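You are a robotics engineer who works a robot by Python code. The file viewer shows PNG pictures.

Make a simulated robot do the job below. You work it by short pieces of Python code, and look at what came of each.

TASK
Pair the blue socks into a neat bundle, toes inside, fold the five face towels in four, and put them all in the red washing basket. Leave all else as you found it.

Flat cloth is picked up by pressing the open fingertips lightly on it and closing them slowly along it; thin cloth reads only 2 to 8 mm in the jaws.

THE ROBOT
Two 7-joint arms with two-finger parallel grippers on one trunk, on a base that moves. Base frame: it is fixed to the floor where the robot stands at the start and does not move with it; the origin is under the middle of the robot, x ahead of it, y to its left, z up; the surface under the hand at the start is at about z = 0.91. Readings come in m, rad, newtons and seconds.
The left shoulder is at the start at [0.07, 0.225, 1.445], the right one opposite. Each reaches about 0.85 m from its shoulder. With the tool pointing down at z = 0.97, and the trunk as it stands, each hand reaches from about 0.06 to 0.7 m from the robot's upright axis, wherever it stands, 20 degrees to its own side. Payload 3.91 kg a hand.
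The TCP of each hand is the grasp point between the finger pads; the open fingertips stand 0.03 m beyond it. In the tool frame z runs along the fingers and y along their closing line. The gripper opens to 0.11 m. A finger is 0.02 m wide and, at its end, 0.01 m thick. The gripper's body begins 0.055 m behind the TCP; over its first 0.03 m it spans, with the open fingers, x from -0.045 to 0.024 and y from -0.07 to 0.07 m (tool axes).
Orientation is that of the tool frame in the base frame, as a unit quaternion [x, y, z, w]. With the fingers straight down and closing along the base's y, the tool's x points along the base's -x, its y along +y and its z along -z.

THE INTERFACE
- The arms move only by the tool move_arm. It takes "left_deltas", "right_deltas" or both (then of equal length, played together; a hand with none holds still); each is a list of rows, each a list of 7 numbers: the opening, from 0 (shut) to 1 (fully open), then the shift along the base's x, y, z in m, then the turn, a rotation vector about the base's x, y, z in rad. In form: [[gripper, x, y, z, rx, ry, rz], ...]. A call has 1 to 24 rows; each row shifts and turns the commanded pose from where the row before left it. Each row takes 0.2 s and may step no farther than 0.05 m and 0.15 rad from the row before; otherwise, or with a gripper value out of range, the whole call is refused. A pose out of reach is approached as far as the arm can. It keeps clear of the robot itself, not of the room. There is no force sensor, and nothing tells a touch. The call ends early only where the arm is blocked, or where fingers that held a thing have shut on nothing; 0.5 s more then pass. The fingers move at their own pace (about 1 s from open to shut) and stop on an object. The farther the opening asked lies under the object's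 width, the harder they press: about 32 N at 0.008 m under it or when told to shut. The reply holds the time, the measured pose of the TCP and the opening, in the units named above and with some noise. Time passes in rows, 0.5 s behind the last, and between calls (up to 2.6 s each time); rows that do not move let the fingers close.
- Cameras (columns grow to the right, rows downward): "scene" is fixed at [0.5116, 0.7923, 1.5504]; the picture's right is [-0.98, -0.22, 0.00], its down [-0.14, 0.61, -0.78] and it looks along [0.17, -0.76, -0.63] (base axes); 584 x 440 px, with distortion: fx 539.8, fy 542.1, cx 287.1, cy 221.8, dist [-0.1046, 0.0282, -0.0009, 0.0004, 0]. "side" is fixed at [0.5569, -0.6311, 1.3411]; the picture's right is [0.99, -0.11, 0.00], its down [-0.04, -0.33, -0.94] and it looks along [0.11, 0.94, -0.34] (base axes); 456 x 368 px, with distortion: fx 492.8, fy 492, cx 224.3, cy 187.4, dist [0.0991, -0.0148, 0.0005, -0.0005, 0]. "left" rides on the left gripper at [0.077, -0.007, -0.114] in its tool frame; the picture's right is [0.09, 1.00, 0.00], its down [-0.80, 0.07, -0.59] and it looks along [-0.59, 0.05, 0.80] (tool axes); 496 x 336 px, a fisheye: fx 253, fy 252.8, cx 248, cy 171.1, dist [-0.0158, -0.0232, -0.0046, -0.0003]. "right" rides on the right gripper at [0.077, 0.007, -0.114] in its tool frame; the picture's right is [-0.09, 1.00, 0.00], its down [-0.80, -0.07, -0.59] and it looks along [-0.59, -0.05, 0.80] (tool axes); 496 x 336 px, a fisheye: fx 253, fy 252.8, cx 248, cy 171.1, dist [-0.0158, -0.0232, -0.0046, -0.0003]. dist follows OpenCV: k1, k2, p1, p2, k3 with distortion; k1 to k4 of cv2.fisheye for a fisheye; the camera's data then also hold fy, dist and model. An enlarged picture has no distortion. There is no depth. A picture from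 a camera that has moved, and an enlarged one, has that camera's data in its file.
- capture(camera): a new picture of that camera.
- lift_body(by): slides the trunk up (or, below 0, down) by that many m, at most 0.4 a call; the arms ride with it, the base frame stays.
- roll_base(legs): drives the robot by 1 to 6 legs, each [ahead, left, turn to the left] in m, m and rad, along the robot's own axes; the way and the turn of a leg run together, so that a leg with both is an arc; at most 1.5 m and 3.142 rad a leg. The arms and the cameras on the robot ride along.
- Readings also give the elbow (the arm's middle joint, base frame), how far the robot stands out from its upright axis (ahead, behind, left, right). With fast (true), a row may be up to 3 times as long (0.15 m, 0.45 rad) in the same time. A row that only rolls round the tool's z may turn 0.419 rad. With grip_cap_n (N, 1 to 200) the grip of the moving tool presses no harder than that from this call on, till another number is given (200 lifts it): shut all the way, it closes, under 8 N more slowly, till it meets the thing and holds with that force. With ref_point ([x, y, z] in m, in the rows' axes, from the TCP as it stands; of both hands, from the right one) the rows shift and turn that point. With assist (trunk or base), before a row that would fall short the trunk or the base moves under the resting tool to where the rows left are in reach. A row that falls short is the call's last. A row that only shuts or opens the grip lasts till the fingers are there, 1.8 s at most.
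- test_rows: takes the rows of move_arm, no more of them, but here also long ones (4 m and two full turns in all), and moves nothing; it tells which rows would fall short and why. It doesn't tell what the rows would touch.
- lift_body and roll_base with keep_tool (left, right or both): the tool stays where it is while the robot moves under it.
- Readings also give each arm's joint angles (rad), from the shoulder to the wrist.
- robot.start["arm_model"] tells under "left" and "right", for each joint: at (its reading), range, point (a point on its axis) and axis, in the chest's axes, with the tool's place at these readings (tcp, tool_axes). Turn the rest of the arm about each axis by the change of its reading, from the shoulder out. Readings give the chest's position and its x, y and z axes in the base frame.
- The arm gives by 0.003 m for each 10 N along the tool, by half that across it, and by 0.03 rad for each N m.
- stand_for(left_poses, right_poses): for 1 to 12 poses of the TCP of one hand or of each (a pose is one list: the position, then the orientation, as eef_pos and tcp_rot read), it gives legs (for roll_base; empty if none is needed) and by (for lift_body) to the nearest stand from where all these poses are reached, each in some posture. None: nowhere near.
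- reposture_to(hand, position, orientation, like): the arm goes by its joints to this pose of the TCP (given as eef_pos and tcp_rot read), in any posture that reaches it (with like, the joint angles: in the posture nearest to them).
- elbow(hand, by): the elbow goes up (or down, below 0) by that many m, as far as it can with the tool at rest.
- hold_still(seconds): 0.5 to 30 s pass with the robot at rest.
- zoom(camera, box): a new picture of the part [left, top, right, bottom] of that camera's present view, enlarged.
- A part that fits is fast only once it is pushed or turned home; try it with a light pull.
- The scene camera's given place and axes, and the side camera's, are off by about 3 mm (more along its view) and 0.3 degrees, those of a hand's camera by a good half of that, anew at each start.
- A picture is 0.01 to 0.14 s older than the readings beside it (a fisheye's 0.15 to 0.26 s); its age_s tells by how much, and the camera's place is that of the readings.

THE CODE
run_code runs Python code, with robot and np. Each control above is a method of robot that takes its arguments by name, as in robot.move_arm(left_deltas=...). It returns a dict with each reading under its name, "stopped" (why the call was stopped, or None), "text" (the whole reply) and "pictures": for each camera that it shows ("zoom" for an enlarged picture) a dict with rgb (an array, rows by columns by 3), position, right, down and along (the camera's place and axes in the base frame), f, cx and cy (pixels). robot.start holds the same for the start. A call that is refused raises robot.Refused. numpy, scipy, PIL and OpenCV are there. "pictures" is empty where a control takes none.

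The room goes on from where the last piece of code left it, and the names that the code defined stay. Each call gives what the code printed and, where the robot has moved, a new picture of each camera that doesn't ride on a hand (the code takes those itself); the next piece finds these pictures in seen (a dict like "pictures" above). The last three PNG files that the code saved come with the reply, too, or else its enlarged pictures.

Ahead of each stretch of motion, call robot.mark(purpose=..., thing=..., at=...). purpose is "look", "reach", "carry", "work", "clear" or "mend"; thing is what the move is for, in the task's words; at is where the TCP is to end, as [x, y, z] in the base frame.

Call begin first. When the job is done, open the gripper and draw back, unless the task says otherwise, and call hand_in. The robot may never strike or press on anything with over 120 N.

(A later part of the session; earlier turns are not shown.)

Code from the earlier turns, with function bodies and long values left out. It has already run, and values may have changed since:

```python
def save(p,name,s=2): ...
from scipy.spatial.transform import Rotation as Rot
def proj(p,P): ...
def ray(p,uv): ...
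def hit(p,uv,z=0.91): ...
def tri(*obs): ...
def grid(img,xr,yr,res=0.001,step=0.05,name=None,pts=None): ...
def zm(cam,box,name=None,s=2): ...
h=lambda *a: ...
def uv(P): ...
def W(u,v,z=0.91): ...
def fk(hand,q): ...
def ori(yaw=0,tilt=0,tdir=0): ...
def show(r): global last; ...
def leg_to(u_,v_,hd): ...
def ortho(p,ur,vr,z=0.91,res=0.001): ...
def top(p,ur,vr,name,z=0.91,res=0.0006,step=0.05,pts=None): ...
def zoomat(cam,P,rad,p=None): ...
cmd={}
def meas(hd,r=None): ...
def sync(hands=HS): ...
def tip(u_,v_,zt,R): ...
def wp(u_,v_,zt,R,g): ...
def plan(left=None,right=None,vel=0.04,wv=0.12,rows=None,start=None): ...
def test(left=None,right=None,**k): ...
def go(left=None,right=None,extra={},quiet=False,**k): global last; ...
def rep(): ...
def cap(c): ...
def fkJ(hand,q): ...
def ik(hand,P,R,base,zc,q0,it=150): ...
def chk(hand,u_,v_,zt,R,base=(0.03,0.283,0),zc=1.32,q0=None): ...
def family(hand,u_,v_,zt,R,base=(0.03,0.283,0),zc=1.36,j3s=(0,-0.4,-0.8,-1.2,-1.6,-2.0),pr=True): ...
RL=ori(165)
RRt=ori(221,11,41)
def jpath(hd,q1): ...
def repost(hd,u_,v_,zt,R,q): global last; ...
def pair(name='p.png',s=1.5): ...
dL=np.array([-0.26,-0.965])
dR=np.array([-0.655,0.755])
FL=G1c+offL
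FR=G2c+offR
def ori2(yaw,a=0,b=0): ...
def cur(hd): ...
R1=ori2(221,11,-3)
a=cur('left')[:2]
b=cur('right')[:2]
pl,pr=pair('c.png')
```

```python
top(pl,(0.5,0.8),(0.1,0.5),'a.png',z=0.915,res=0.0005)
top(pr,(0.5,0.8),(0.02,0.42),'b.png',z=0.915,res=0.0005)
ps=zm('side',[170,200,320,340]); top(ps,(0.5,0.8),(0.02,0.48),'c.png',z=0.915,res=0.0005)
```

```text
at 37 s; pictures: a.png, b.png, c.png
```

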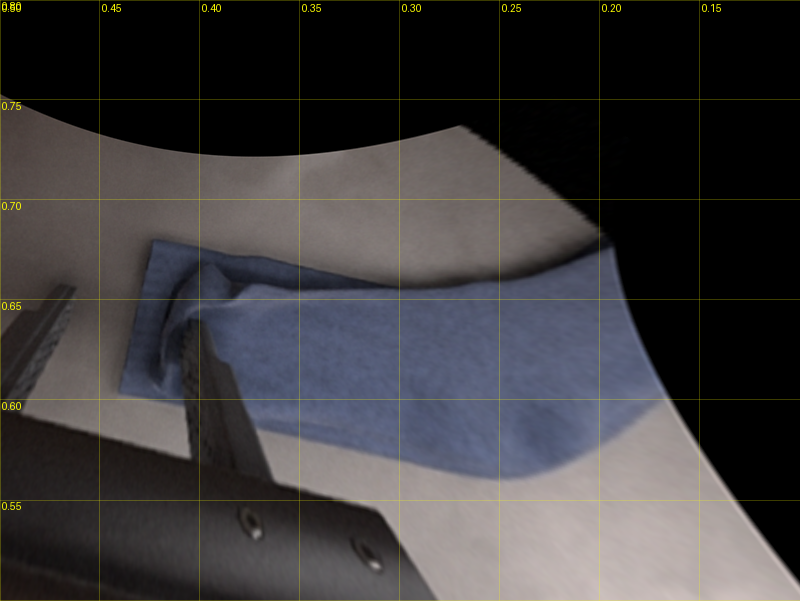

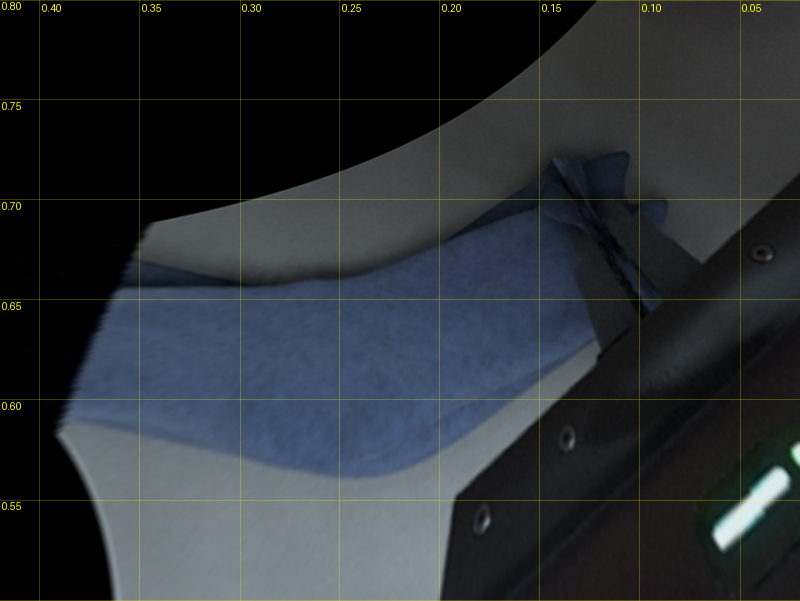

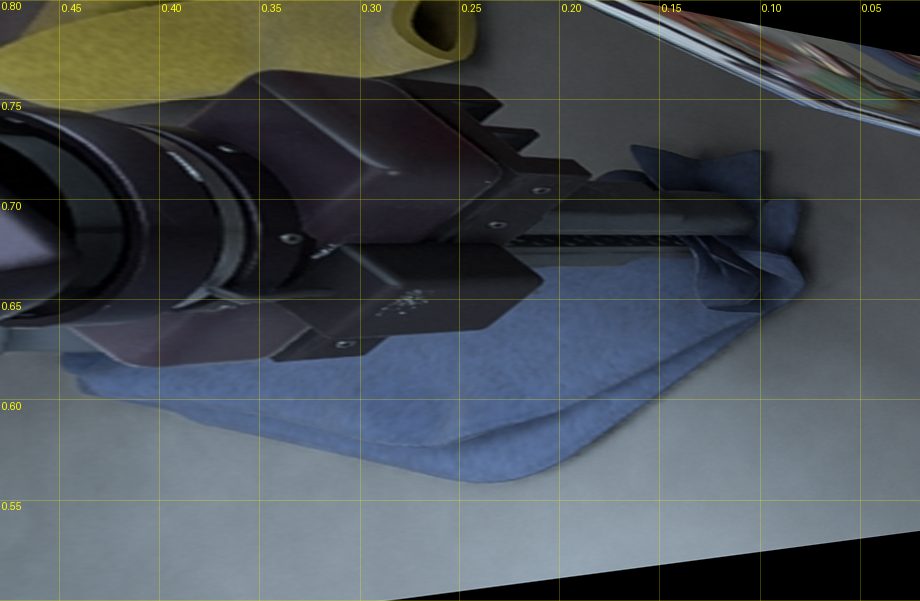

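```python
RL4=ori2(167,0,4); dL2=np.array([-0.215,-0.977]); c=np.array([0.634,0.410])
robot.mark(purpose='reach',thing='blue socks, both cuffs',at=W(*c,0.943).tolist())
go(left=[wp(*(c-0.004*dL2),0.924,RL4,0.030),wp(*c,0.922,RL4,0.029),wp(*c,0.9118,RL4,0.029),wp(*(c+0.009*dL2),0.9122,RL4,0.0),wp(*(c+0.009*dL2),0.9122,RL4,0.0)],rows=[2,2,2,5,1])
pl,pr=pair('c.png')
p=zm('scene',[205,300,305,385],'b.png',1)
t0=cur('right')[:2]; t1=np.array([0.616,0.250])
def arc(t0,t1,zs,fs,Rs,g=0): return [wp(*(t0+f*(t1-t0)),z_,R_,g) for f,z_,R_ in zip(fs,zs,Rs)]
wr=arc(t0,t1,[0.955,0.982,0.965,0.932],[0.13,0.5,0.86,1.0],[ori2(219,10,0),ori2(214,8,5),ori2(208,5,10),ori2(204,3,12)])
cl=cur('left')
wl=[wp(cl[0],cl[1],0.914,ori2(167,0,b_),0) for b_ in (8,14,19,22)]
test(left=wl,right=wr,vel=0.02)
```

```text
t=39.9 zc=1.330
 l tip=[0.6329, 0.4024, 0.9151] err_mm=[0.9, 1.4, 2.9] dR=0.005 w=0.0030 q=[1.59, 0.19, -2.15, 0.96, -1.04, 0.39, -0.94] elb=[0.39, 0.55, 1.32]
 r tip=[0.686, 0.1179, 0.9153] err_mm=[-1.3, 0.5, 2.0] dR=0.005 w=0.0066 q=[1.52, 0.33, -2.04, 0.86, -0.96, 0.33, -1.63] elb=[0.39, -0.02, 1.31]
N 11 every row is in reach
at 40 s; pictures: scene, side, c.png, b.png
```

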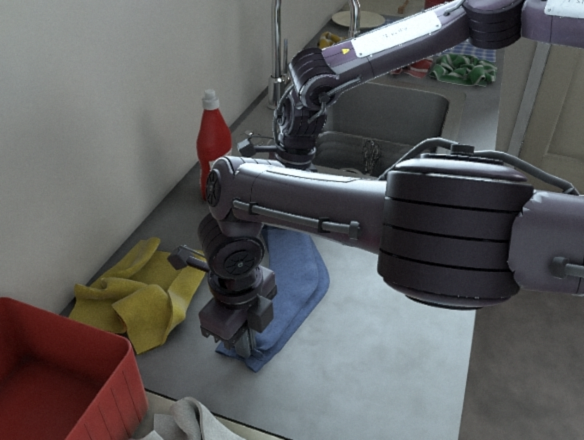

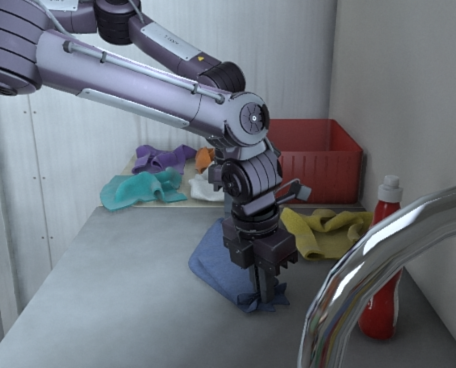

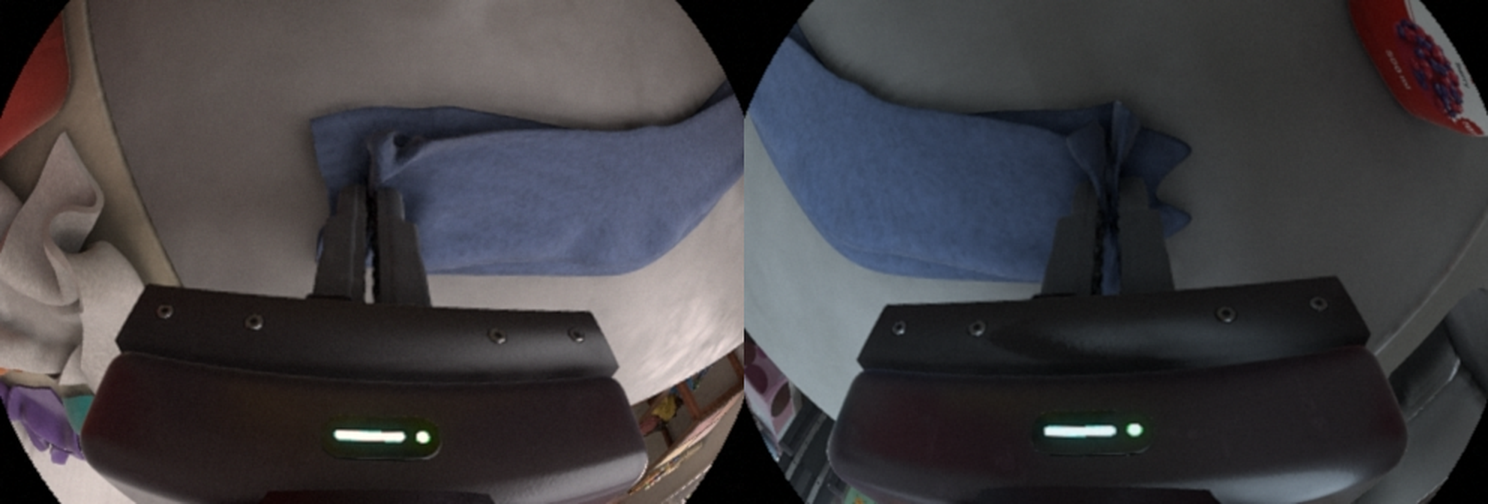

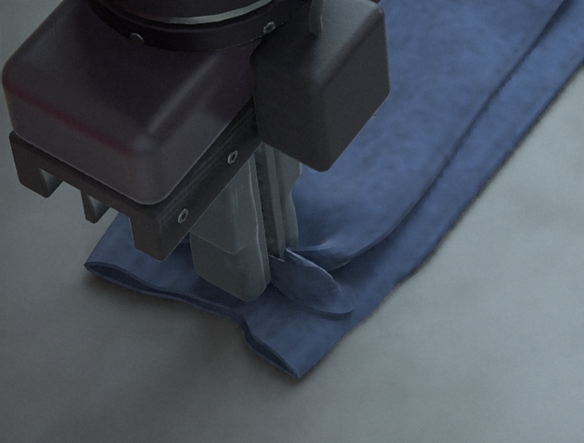

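```python
robot.mark(purpose='work',thing='blue socks, fold the toes in',at=W(*t1,0.962).tolist())
wl=[wp(cl[0]+du,cl[1],0.917,ori2(167,0,b_),0) for b_,du in ((8,0.002),(14,0.005),(19,0.008),(22,0.009))]
go(left=wl,right=wr,vel=0.017)
pl,pr=pair('c.png')
p=zm('side',[170,200,300,320],'a.png')
```

```text
t=43.5 zc=1.330
 l tip=[0.6411, 0.4028, 0.9176] err_mm=[-0.0, 1.6, 0.6] dR=0.002 w=0.0030 q=[1.52, 0.29, -2.09, 0.84, -0.94, 0.65, -1.08] elb=[0.39, 0.58, 1.31]
 r tip=[0.6164, 0.2503, 0.9323] err_mm=[0.3, 0.3, 0.3] dR=0.005 w=0.0066 q=[1.54, -0.04, -1.98, 0.94, -1.29, 0.0, -0.96] elb=[0.4, 0.09, 1.31]
at 44 s; pictures: scene, side, c.png, a.png
```

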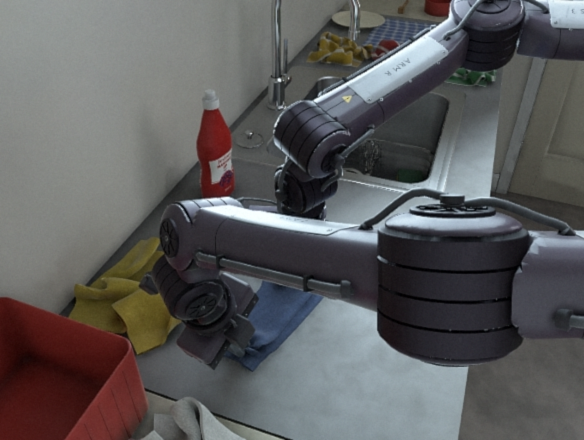

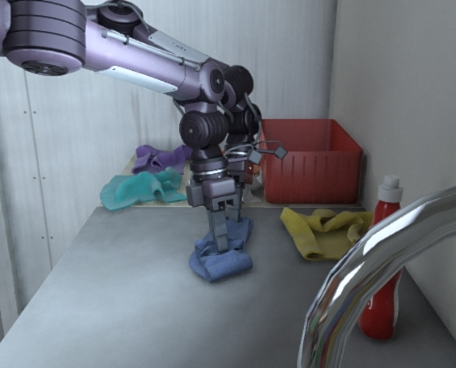

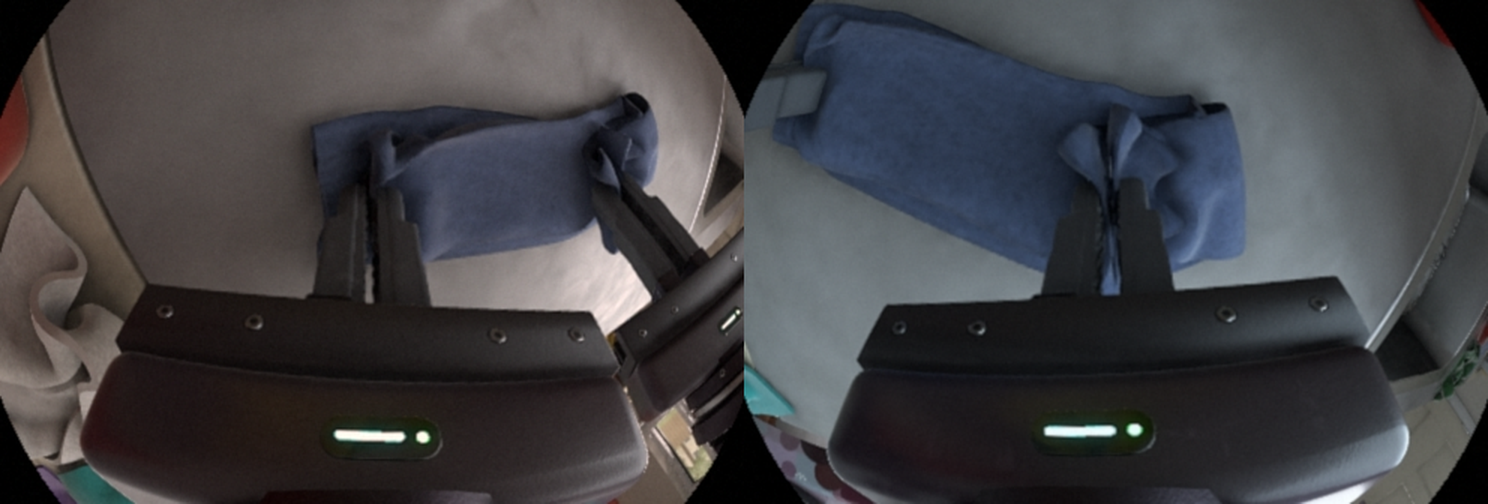

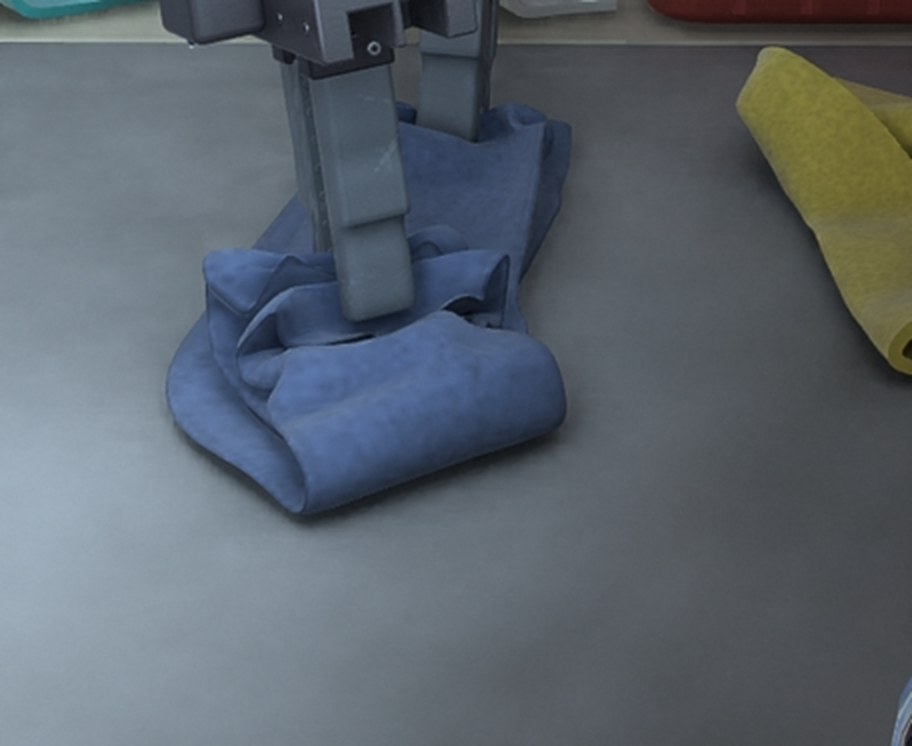

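```python
robot.mark(purpose='clear',thing='blue socks, toes',at=W(0.47,0.04,1.07).tolist())
Rw=cmd['right'][1]; cl=cur('left')
c=np.array([0.638,0.414]); RLa=ori2(167,0,4)
go(right=[wp(*t1,0.930,Rw,0.018),wp(*t1,0.934,Rw,0.022),wp(0.61,0.245,0.985,ori2(204,3,8),0.024),wp(0.55,0.14,1.03,ori2(200,0,0),0.04),wp(0.47,0.04,1.04,ori2(200,0,0),0.05)],
   left=[wp(cl[0],cl[1],0.918,ori2(167,0,20),0.016),wp(cl[0],cl[1]+0.002,0.924,ori2(167,0,18),0.022),wp(c[0],c[1]-0.004,0.929,ori2(167,0,12),0.04),wp(*c,0.929,RLa,0.06),wp(*c,0.927,RLa,0.06)],rows=[2,1,2,3,3])
pl,pr=pair('c.png')
top(pl,(0.5,0.75),(0.14,0.5),'a.png',z=0.915,res=0.0005)
p=zm('side',[170,200,300,320],'b.png')
```

```text
t=48.1 zc=1.330
 l tip=[0.6367, 0.4138, 0.9275] err_mm=[-1.1, -0.3, 0.5] dR=0.006 w=0.0594 q=[1.62, 0.21, -2.16, 0.96, -1.06, 0.42, -0.96] elb=[0.39, 0.56, 1.33]
 r tip=[0.4698, 0.0389, 1.0401] err_mm=[-0.1, -1.0, 0.1] dR=0.003 w=0.0498 q=[1.99, 0.93, -2.07, 1.98, -1.33, 0.16, -0.91] elb=[0.28, -0.17, 1.4]
at 48 s; pictures: scene, side, c.png, a.png, b.png
```

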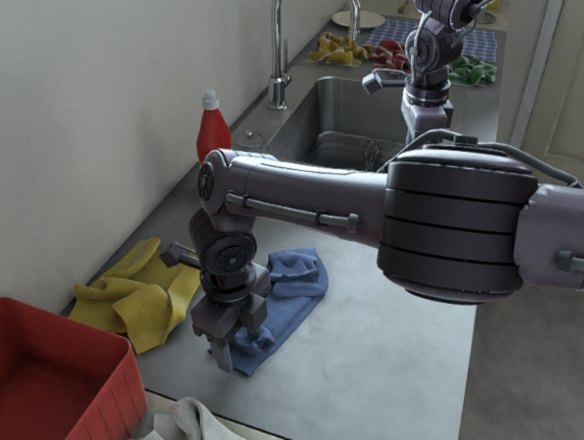

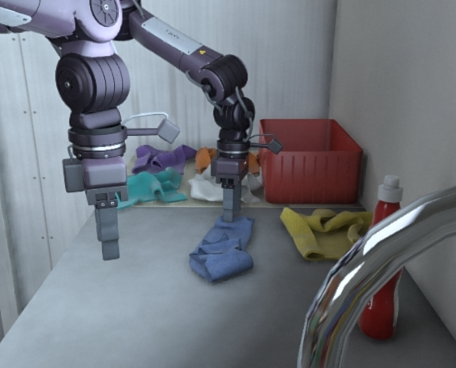

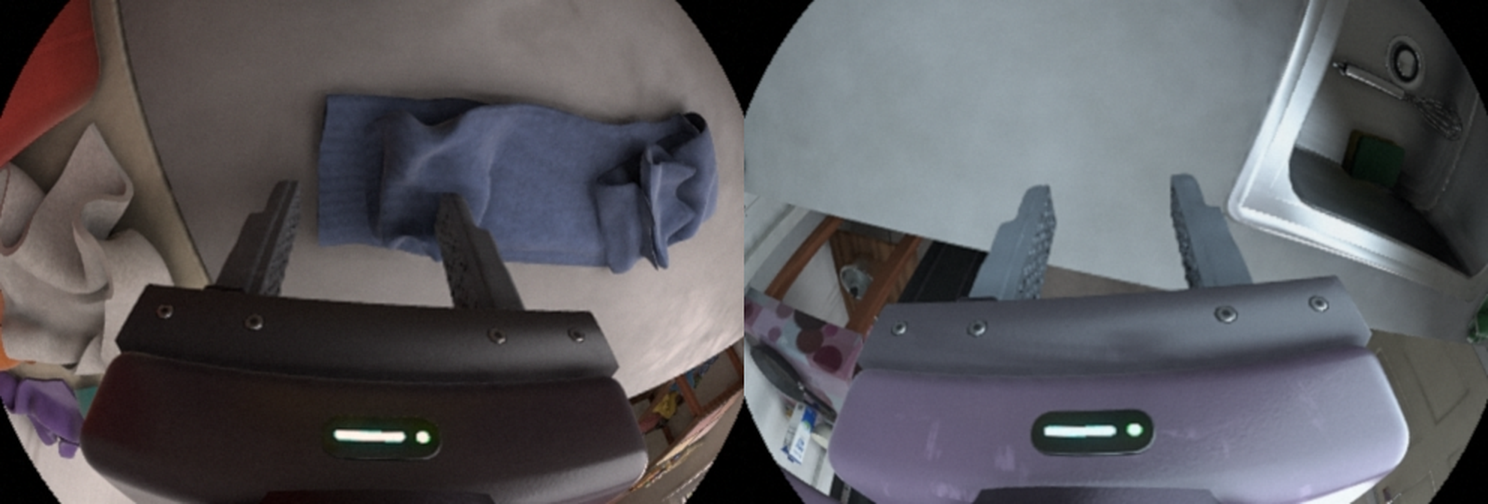

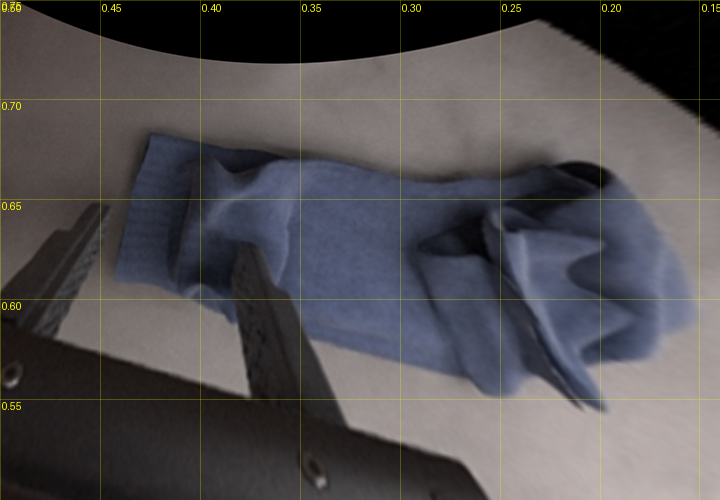

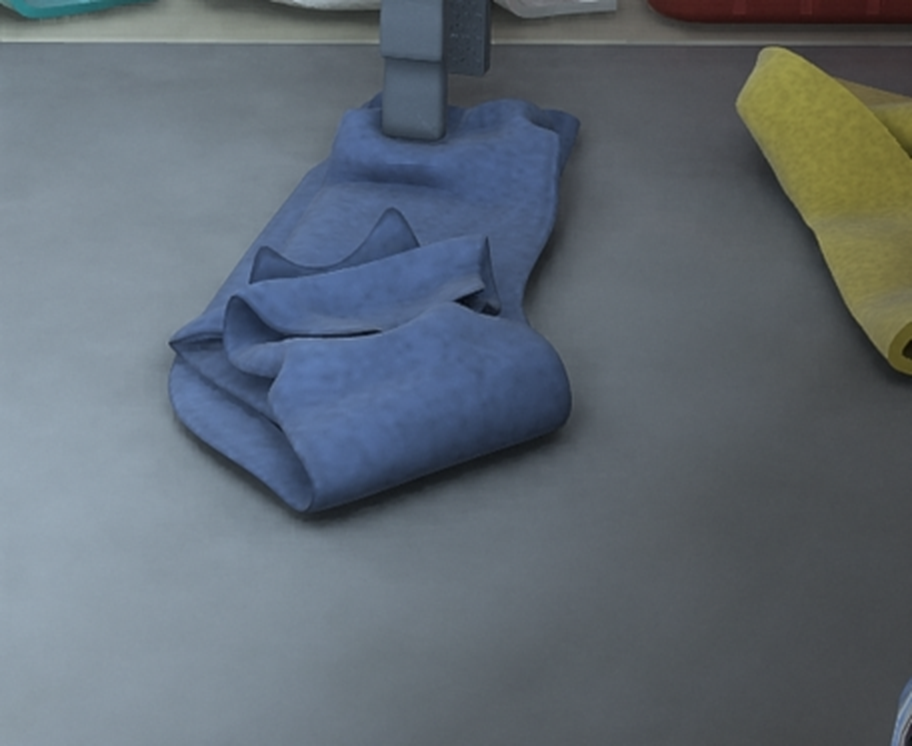

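```python
robot.mark(purpose='reach',thing='blue socks, both cuffs',at=W(0.637,0.385,0.942).tolist())
c=np.array([0.640,0.411])
go(left=[wp(*c,0.9125,ori2(167,0,5),0.062),wp(*(c+0.014*dL2),0.912,ori2(167,0,7),0.032),wp(*(c+0.027*dL2),0.912,ori2(167,0,10),0.0),wp(*(c+0.027*dL2),0.912,ori2(167,0,10),0.0)],rows=[2,4,4,1])
pl,pr=pair('c.png')
p=zm('scene',[205,290,315,385],'b.png',2)
```

```text
t=50.4 zc=1.330
 l tip=[0.6333, 0.3847, 0.9158] err_mm=[-0.8, 0.1, 3.8] dR=0.004 w=0.0072 q=[1.57, 0.2, -2.12, 0.92, -1.01, 0.46, -0.97] elb=[0.39, 0.55, 1.32]
 r tip=[0.469, 0.0389, 1.0406] err_mm=[-1.0, -1.0, 0.6] dR=0.003 w=0.0498 q=[1.99, 0.93, -2.07, 1.98, -1.33, 0.16, -0.91] elb=[0.28, -0.17, 1.4]
at 51 s; pictures: scene, side, c.png, b.png
```

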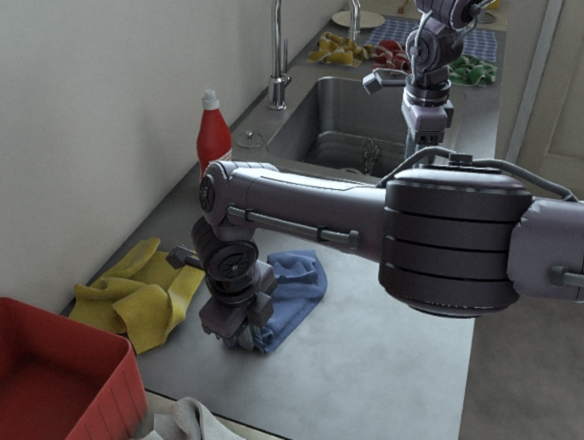

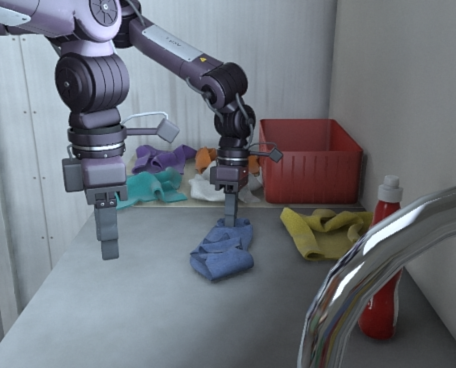

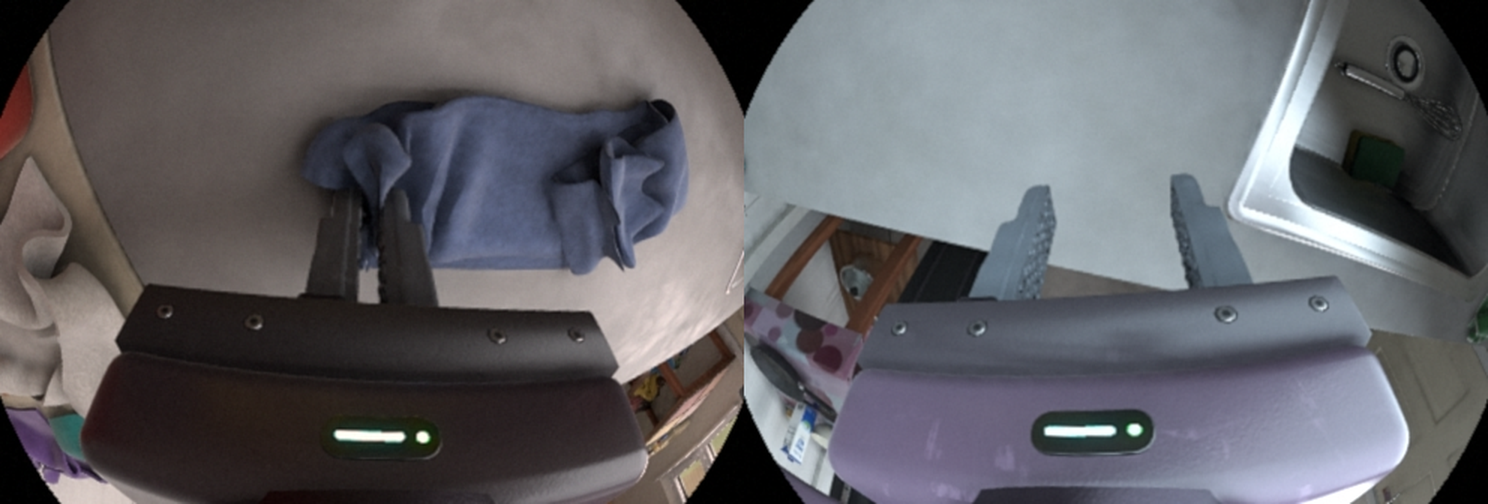

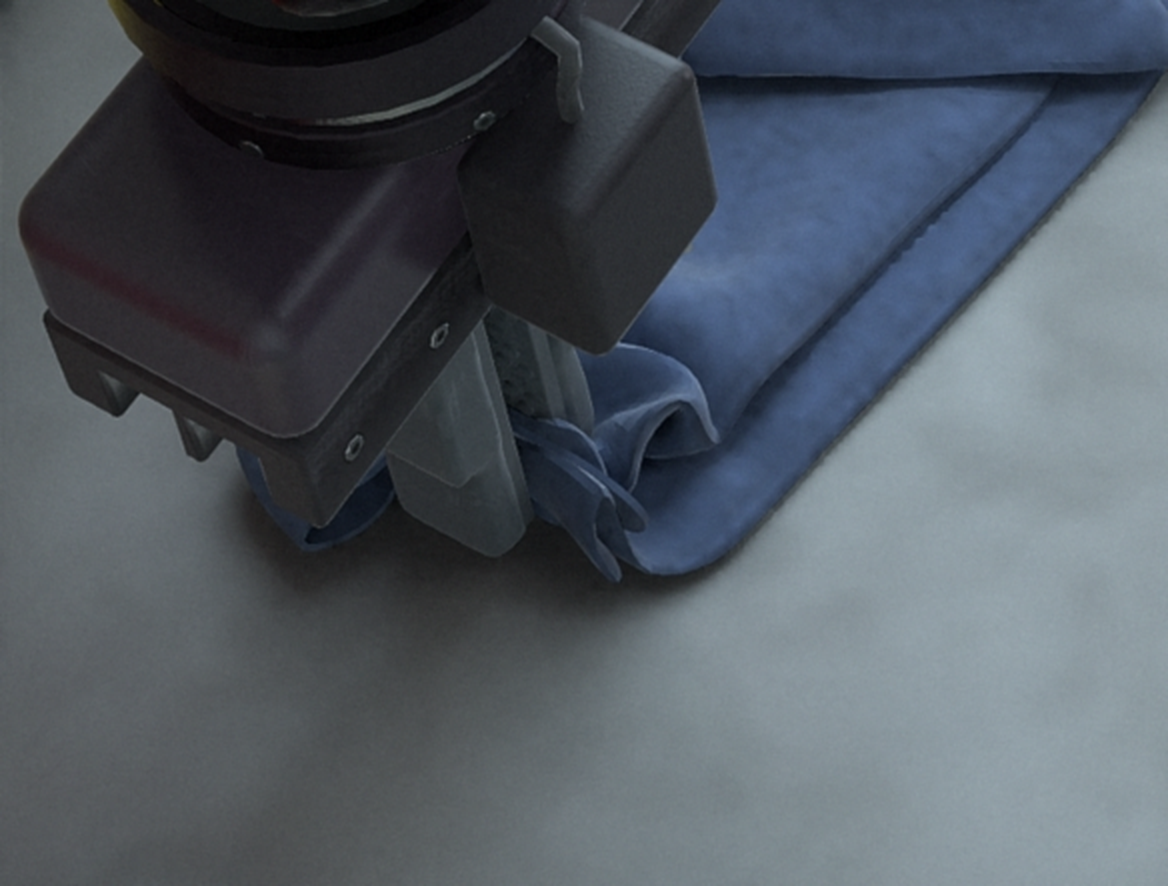

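```python
wl=[wp(0.633,0.368,0.965,ori2(169,2,10),0),wp(0.628,0.305,1.005,ori2(177,6,5),0),wp(0.627,0.235,0.99,ori2(190,11,0),0),wp(0.632,0.203,0.955,ori2(198,14,-5),0)]
t=test(left=wl,vel=0.02)
if 'every row' in t['text']:
    robot.mark(purpose='work',thing='blue socks, fold the cuffs over the toes',at=W(0.632,0.203,0.985).tolist())
    go(left=wl,vel=0.018)
    pl,pr=pair('c.png')
    p=zm('side',[170,200,300,320],'b.png')
```

```text
N 13 left hand would fall short: row 13 (row 13: joint 2 at its end (1 is at the shoulder); short by 0.022 m and 0.07 rad; no clear posture reaches the last pose from here; it does with the base 0.1 m ahead and 0.0 to the left; it does with the tool turned by [0.052, -0.262, -0.017] rad about the base axes; with assist the robot looks for a place from which the rows are in reach)
at 51 s; pictures: scene, side
```

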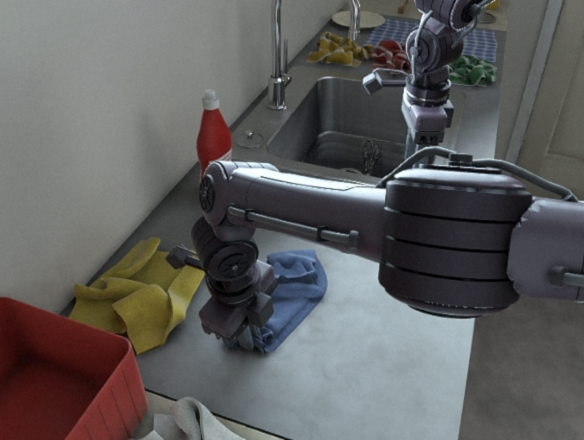

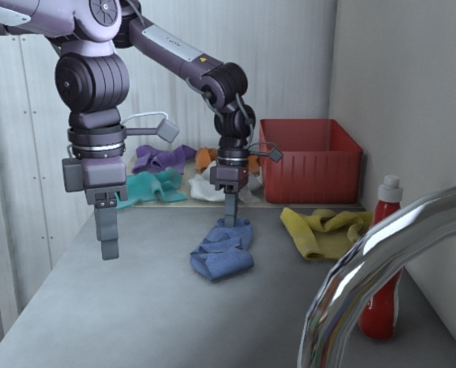

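```python
for bb,aa in ((3,15),(7,15),(10,18)):
    wl=[wp(0.633,0.368,0.965,ori2(169,2,10),0),wp(0.628,0.305,1.005,ori2(177,7,7),0),wp(0.627,0.235,0.99,ori2(190,aa-3,bb+1),0),wp(0.632,0.200,0.955,ori2(198,aa,bb),0)]
    t=test(left=wl,vel=0.02)
    if 'every row' in t['text']:
        robot.mark(purpose='work',thing='blue socks, fold the cuffs over the toes',at=W(0.632,0.203,0.985).tolist())
        go(left=wl,vel=0.018)
        pl,pr=pair('c.png')
        p=zm('side',[170,200,300,320],'b.png'); break
```

```text
N 13 every row is in reach
t=54.4 zc=1.330
 l tip=[0.6306, 0.1988, 0.9556] err_mm=[-1.4, -1.1, 0.6] dR=0.007 w=0.0066 q=[1.56, -0.26, -1.97, 0.78, -1.17, 0.02, -0.17] elb=[0.38, 0.41, 1.32]
 r tip=[0.4695, 0.0392, 1.0406] err_mm=[-0.5, -0.7, 0.6] dR=0.003 w=0.0498 q=[1.99, 0.93, -2.07, 1.98, -1.33, 0.16, -0.91] elb=[0.28, -0.17, 1.4]
at 55 s; pictures: scene, side, c.png, b.png
```

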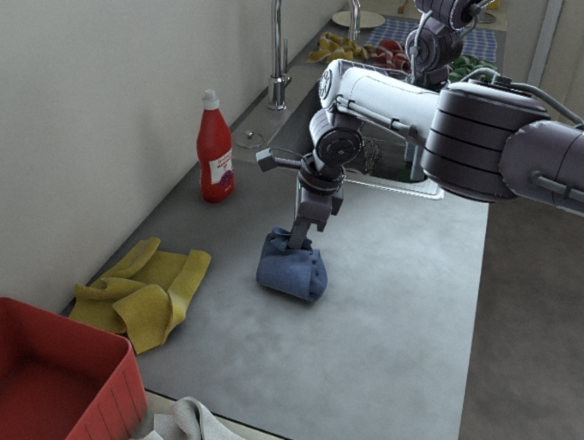

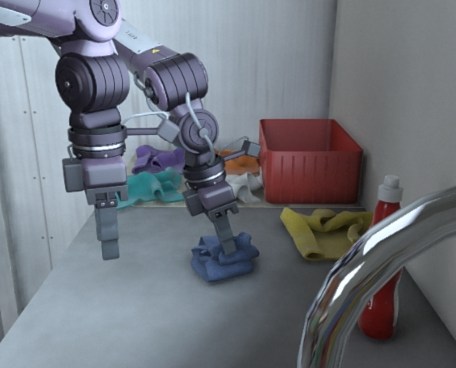

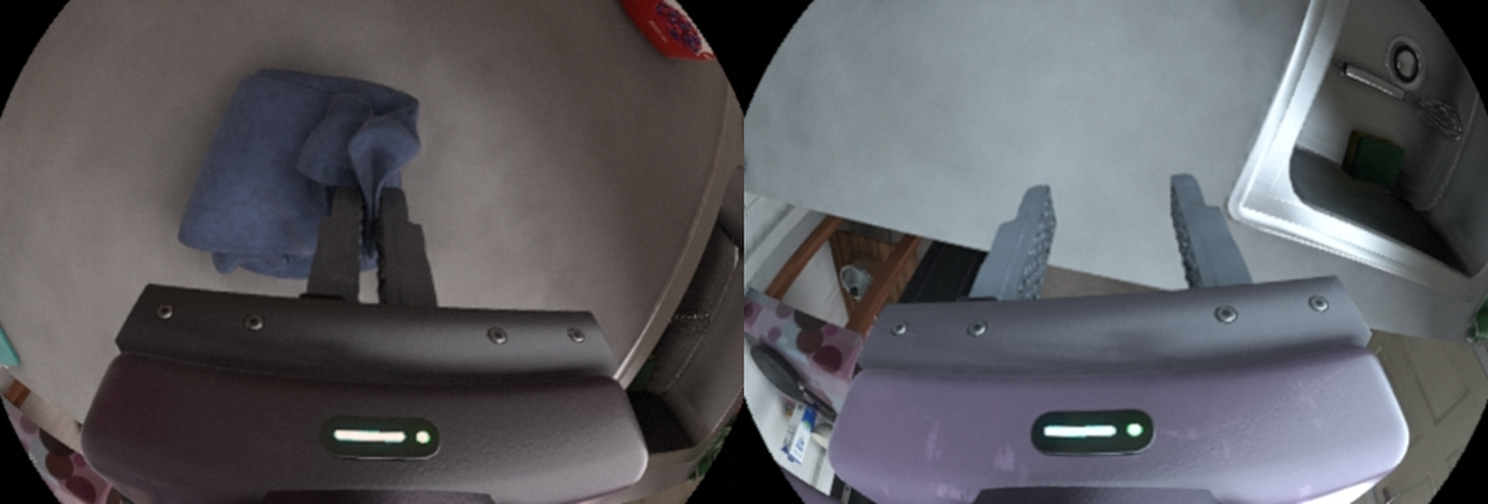

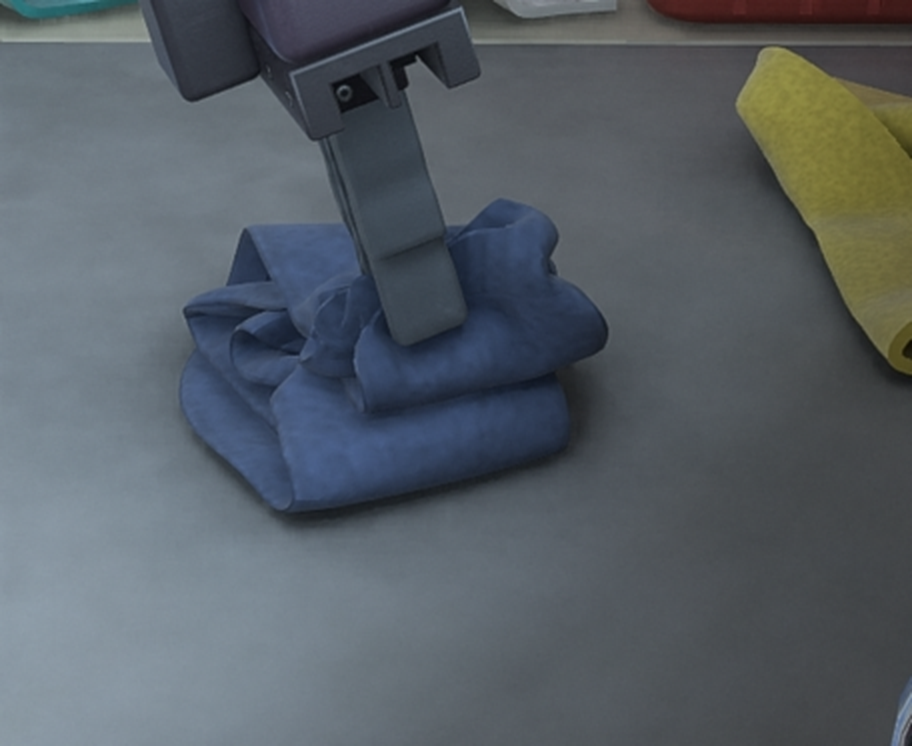

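```python
Rf=ori2(196,12,3)
robot.mark(purpose='work',thing='blue socks, centre the cuff flap',at=W(0.610,0.19,0.977).tolist())
go(left=[wp(0.618,0.196,0.958,Rf,0),wp(0.610,0.188,0.947,Rf,0)],vel=0.008)
go(left=[wp(0.610,0.187,0.947,Rf,0.022),wp(0.610,0.187,0.949,Rf,0.03),wp(0.612,0.192,0.985,ori2(192,10,3),0.045),wp(0.612,0.228,1.0,ori2(188,8,0),0.11)],rows=[2,1,2,3])
pl,pr=pair('c.png')
p=zm('side',[170,200,300,320],'b.png')
p=zm('scene',[235,215,355,315],'a.png')
```

```text
t=57.4 zc=1.330
 l tip=[0.6098, 0.1879, 0.9472] err_mm=[-0.2, -0.2, 0.2] dR=0.005 w=0.0066 q=[1.54, -0.26, -1.96, 0.81, -1.18, 0.03, -0.18] elb=[0.38, 0.41, 1.31]
 r tip=[0.4694, 0.0387, 1.0407] err_mm=[-0.5, -1.3, 0.7] dR=0.003 w=0.0498 q=[1.99, 0.93, -2.06, 1.98, -1.34, 0.16, -0.91] elb=[0.28, -0.17, 1.4]
t=60.7 zc=1.330
 l tip=[0.6121, 0.2272, 1.0003] err_mm=[0.2, -0.8, 0.3] dR=0.002 w=0.1098 q=[1.68, -0.16, -1.95, 0.92, -1.26, 0.19, -0.32] elb=[0.39, 0.44, 1.35]
 r tip=[0.4693, 0.0383, 1.0407] err_mm=[-0.7, -1.7, 0.7] dR=0.003 w=0.0498 q=[1.99, 0.93, -2.06, 1.98, -1.34, 0.16, -0.91] elb=[0.28, -0.17, 1.4]
at 61 s; pictures: scene, side, c.png, b.png, a.png
```

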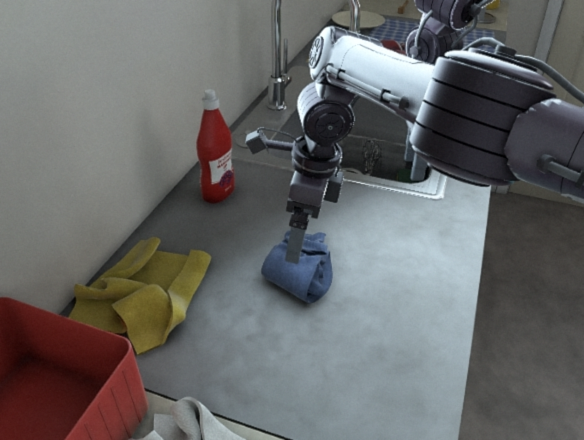

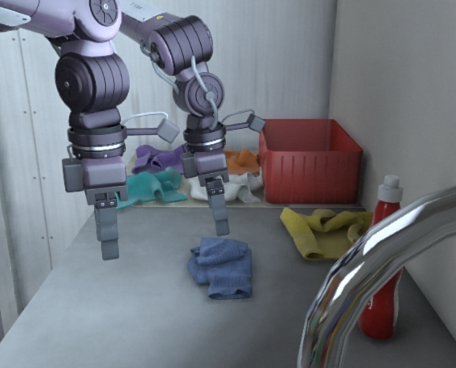

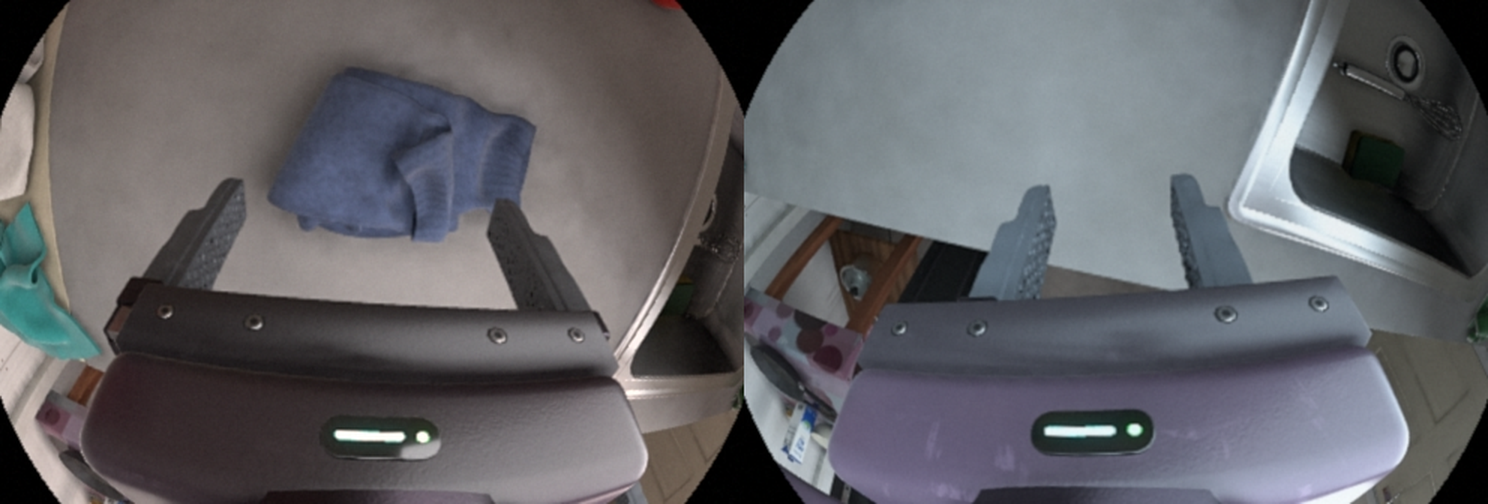

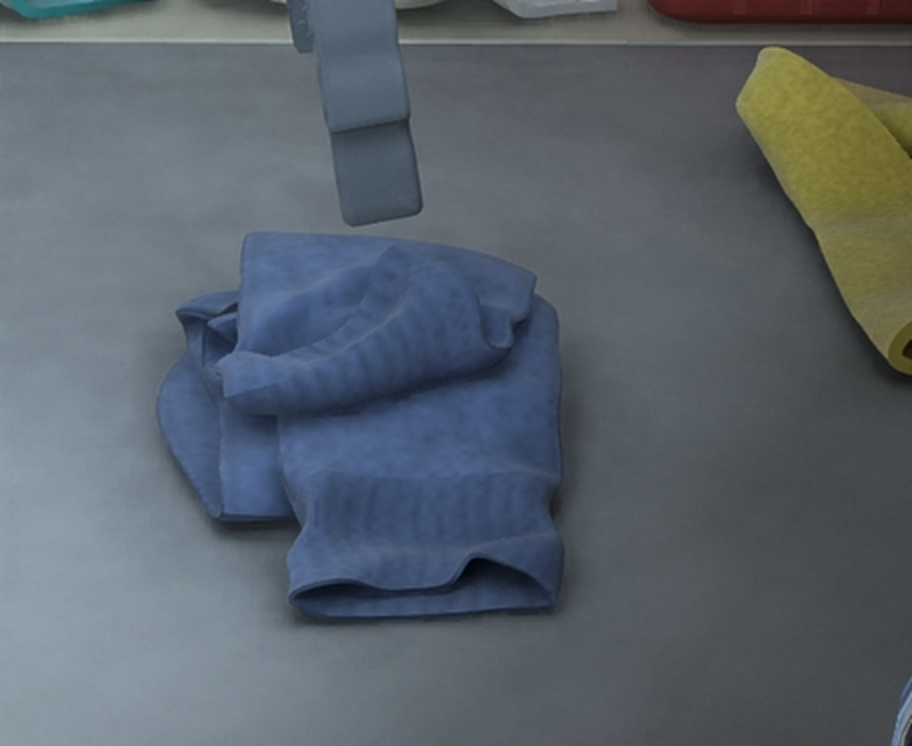

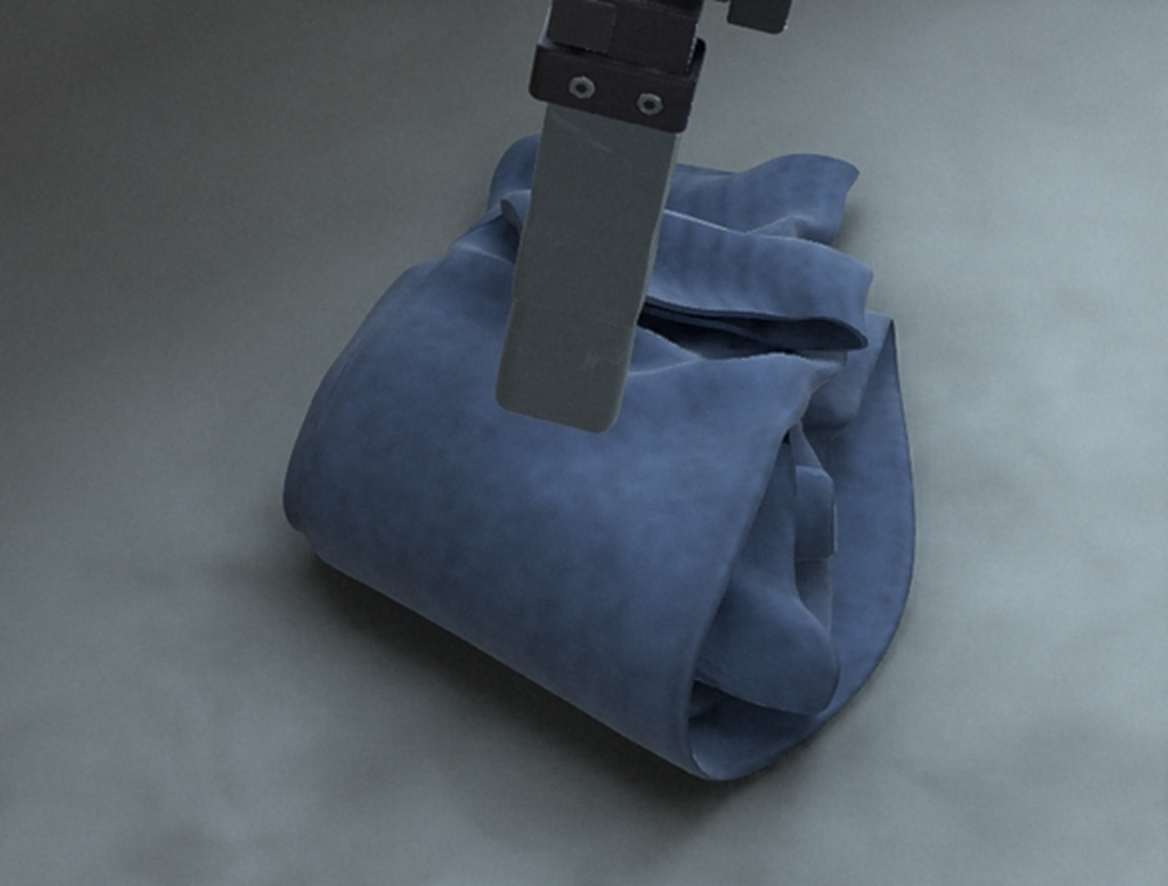

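```python
top(pl,(0.52,0.72),(0.08,0.34),'a.png',z=0.935,res=0.0003,step=0.02)
ps=zm('side',[170,200,300,320])
print('toe spine',uv(hit(ps,[h(215,505)],0.922)),'cuff end',uv(hit(ps,[h(290,610),h(558,605)],0.912)))
print('leg spine',uv(hit(p,[h(290,500),h(700,745)],0.925)))
for hdg in (0,-10,-20):
  for zc in (1.33,1.27):
    print(hdg,zc)
    for (u_,v_,z_,a_) in [(0.83,0.62,0.93,20),(0.83,0.62,0.93,28),(0.83,0.76,0.93,28),(0.83,0.69,1.21,25)]:
        chk('left',u_,v_,z_,ori2(180,a_,0),base=(0.03,0.283,hdg),zc=zc)
```

```text
toe spine [0.578 0.156 0.922] cuff end [[0.599 0.121 0.912]
 [0.667 0.124 0.912]]
leg spine [[0.669 0.257 0.925]
 [0.577 0.29  0.925]]
0 1.33
l (0.83, 0.62, 0.93) e=0.122 [ 1.31  0.13 -2.54  0.06 -0.11  0.89 -0.32] elb [0.39 0.55 1.26] marg 0.03 j3
l (0.83, 0.62, 0.93) e=0.062 [ 1.32  0.18 -2.54  0.12 -0.21  0.68 -0.52] elb [0.38 0.55 1.24] marg 0.03 j3
l (0.83, 0.76, 0.93) e=0.070 [ 1.37  0.43 -2.54  0.26 -0.05  0.61 -0.57] elb [0.37 0.6  1.23] marg 0.03 j3
l (0.83, 0.69, 1.21) e=0.140 [ 1.79  0.28 -2.54  0.12 -0.24  1.22 -0.52] elb [0.39 0.58 1.38] marg 0.03 j3
0 1.27
l (0.83, 0.62, 0.93) e=0.122 [ 1.45  0.17 -2.54  0.12 -0.16  0.95 -0.36] elb [0.39 0.55 1.22] marg 0.03 j3
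l (0.83, 0.62, 0.93) e=0.008 [ 1.44  0.18 -2.54  0.15 -0.49  0.7  -0.82] elb [0.39 0.55 1.22] marg 0.03 j3
l (0.83, 0.76, 0.93) e=0.081 [ 1.37  0.36 -2.54  0.06 -0.07  0.83 -0.56] elb [0.37 0.62 1.22] marg 0.03 j3
l (0.83, 0.69, 1.21) e=0.165 [ 1.89  0.29 -2.54  0.11 -0.09  1.32 -0.38] elb [0.38 0.58 1.35] marg 0.03 j3
-10 1.33
l (0.83, 0.62, 0.93) e=0.042 [ 1.33  0.36 -2.54  0.12 -0.37  0.82 -0.67] elb [0.42 0.54 1.25] marg 0.03 j3
l (0.83, 0.62, 0.93) e=0.000 [ 1.3   0.5  -1.5   0.23 -0.84  0.05 -1.66] elb [0.42 0.57 1.26] marg 0.20 j4
l (0.83, 0.76, 0.93) e=0.038 [ 1.19  0.55 -2.54  0.06 -0.05  0.79 -0.62] elb [0.4  0.61 1.25] marg 0.03 j3
l (0.83, 0.69, 1.21) e=0.056 [ 1.89  0.47 -2.54  0.24 -0.91  0.98 -1.19] elb [0.42 0.57 1.4 ] marg 0.03 j3
-10 1.27
l (0.83, 0.62, 0.93) e=0.000 [ 1.47  0.37 -2.49  0.18 -0.71  0.77 -1.  ] elb [0.43 0.54 1.23] marg 0.07 j3
l (0.83, 0.62, 0.93) e=0.000 [ 1.38  0.66 -1.45  0.51 -0.96 -0.07 -1.59] elb [0.41 0.61 1.23] marg 0.48 j4
l (0.83, 0.76, 0.93) e=0.030 [ 1.37  0.6  -2.54  0.1  -0.18  0.85 -0.74] elb [0.41 0.6  1.2 ] marg 0.03 j3
l (0.83, 0.69, 1.21) e=0.142 [ 2.02  0.44 -2.54  0.26 -0.79  1.18 -1.04] elb [0.41 0.56 1.38] marg 0.03 j3
-20 1.33
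l (0.83, 0.62, 0.93) e=0.000 [ 1.33  0.65 -1.78  0.19 -0.94  0.3  -1.51] elb [0.46 0.54 1.27] marg 0.16 j4
l (0.83, 0.62, 0.93) e=0.000 [ 1.17  0.97 -1.36  0.72 -0.83 -0.08 -1.53] elb [0.42 0.63 1.26] marg 0.64 j5
l (0.83, 0.76, 0.93) e=0.000 [ 1.18  0.8  -2.41  0.09 -0.17  0.78 -0.85] elb [0.43 0.59 1.24] marg 0.06 j4
l (0.83, 0.69, 1.21) e=0.000 [ 1.97  0.75 -2.32  0.26 -1.26  0.59 -1.6 ] elb [0.44 0.58 1.41] marg 0.21 j5
-20 1.27
l (0.83, 0.62, 0.93) e=0.000 [ 1.43  0.81 -1.56  0.42 -1.1   0.05 -1.59] elb [0.45 0.58 1.24] marg 0.37 j5
l (0.83, 0.62, 0.93) e=0.000 [ 1.29  1.04 -1.39  0.84 -0.95 -0.11 -1.49] elb [0.41 0.65 1.23] marg 0.52 j5
l (0.83, 0.76, 0.93) e=0.000 [ 1.38  0.84 -2.05  0.15 -0.73  0.62 -1.47] elb [0.44 0.6  1.22] marg 0.11 j4
l (0.83, 0.69, 1.21) e=0.077 [ 2.1   0.67 -2.54  0.28 -1.17  0.93 -1.44] elb [0.44 0.56 1.38] marg 0.03 j3
at 61 s; pictures: a.png
```

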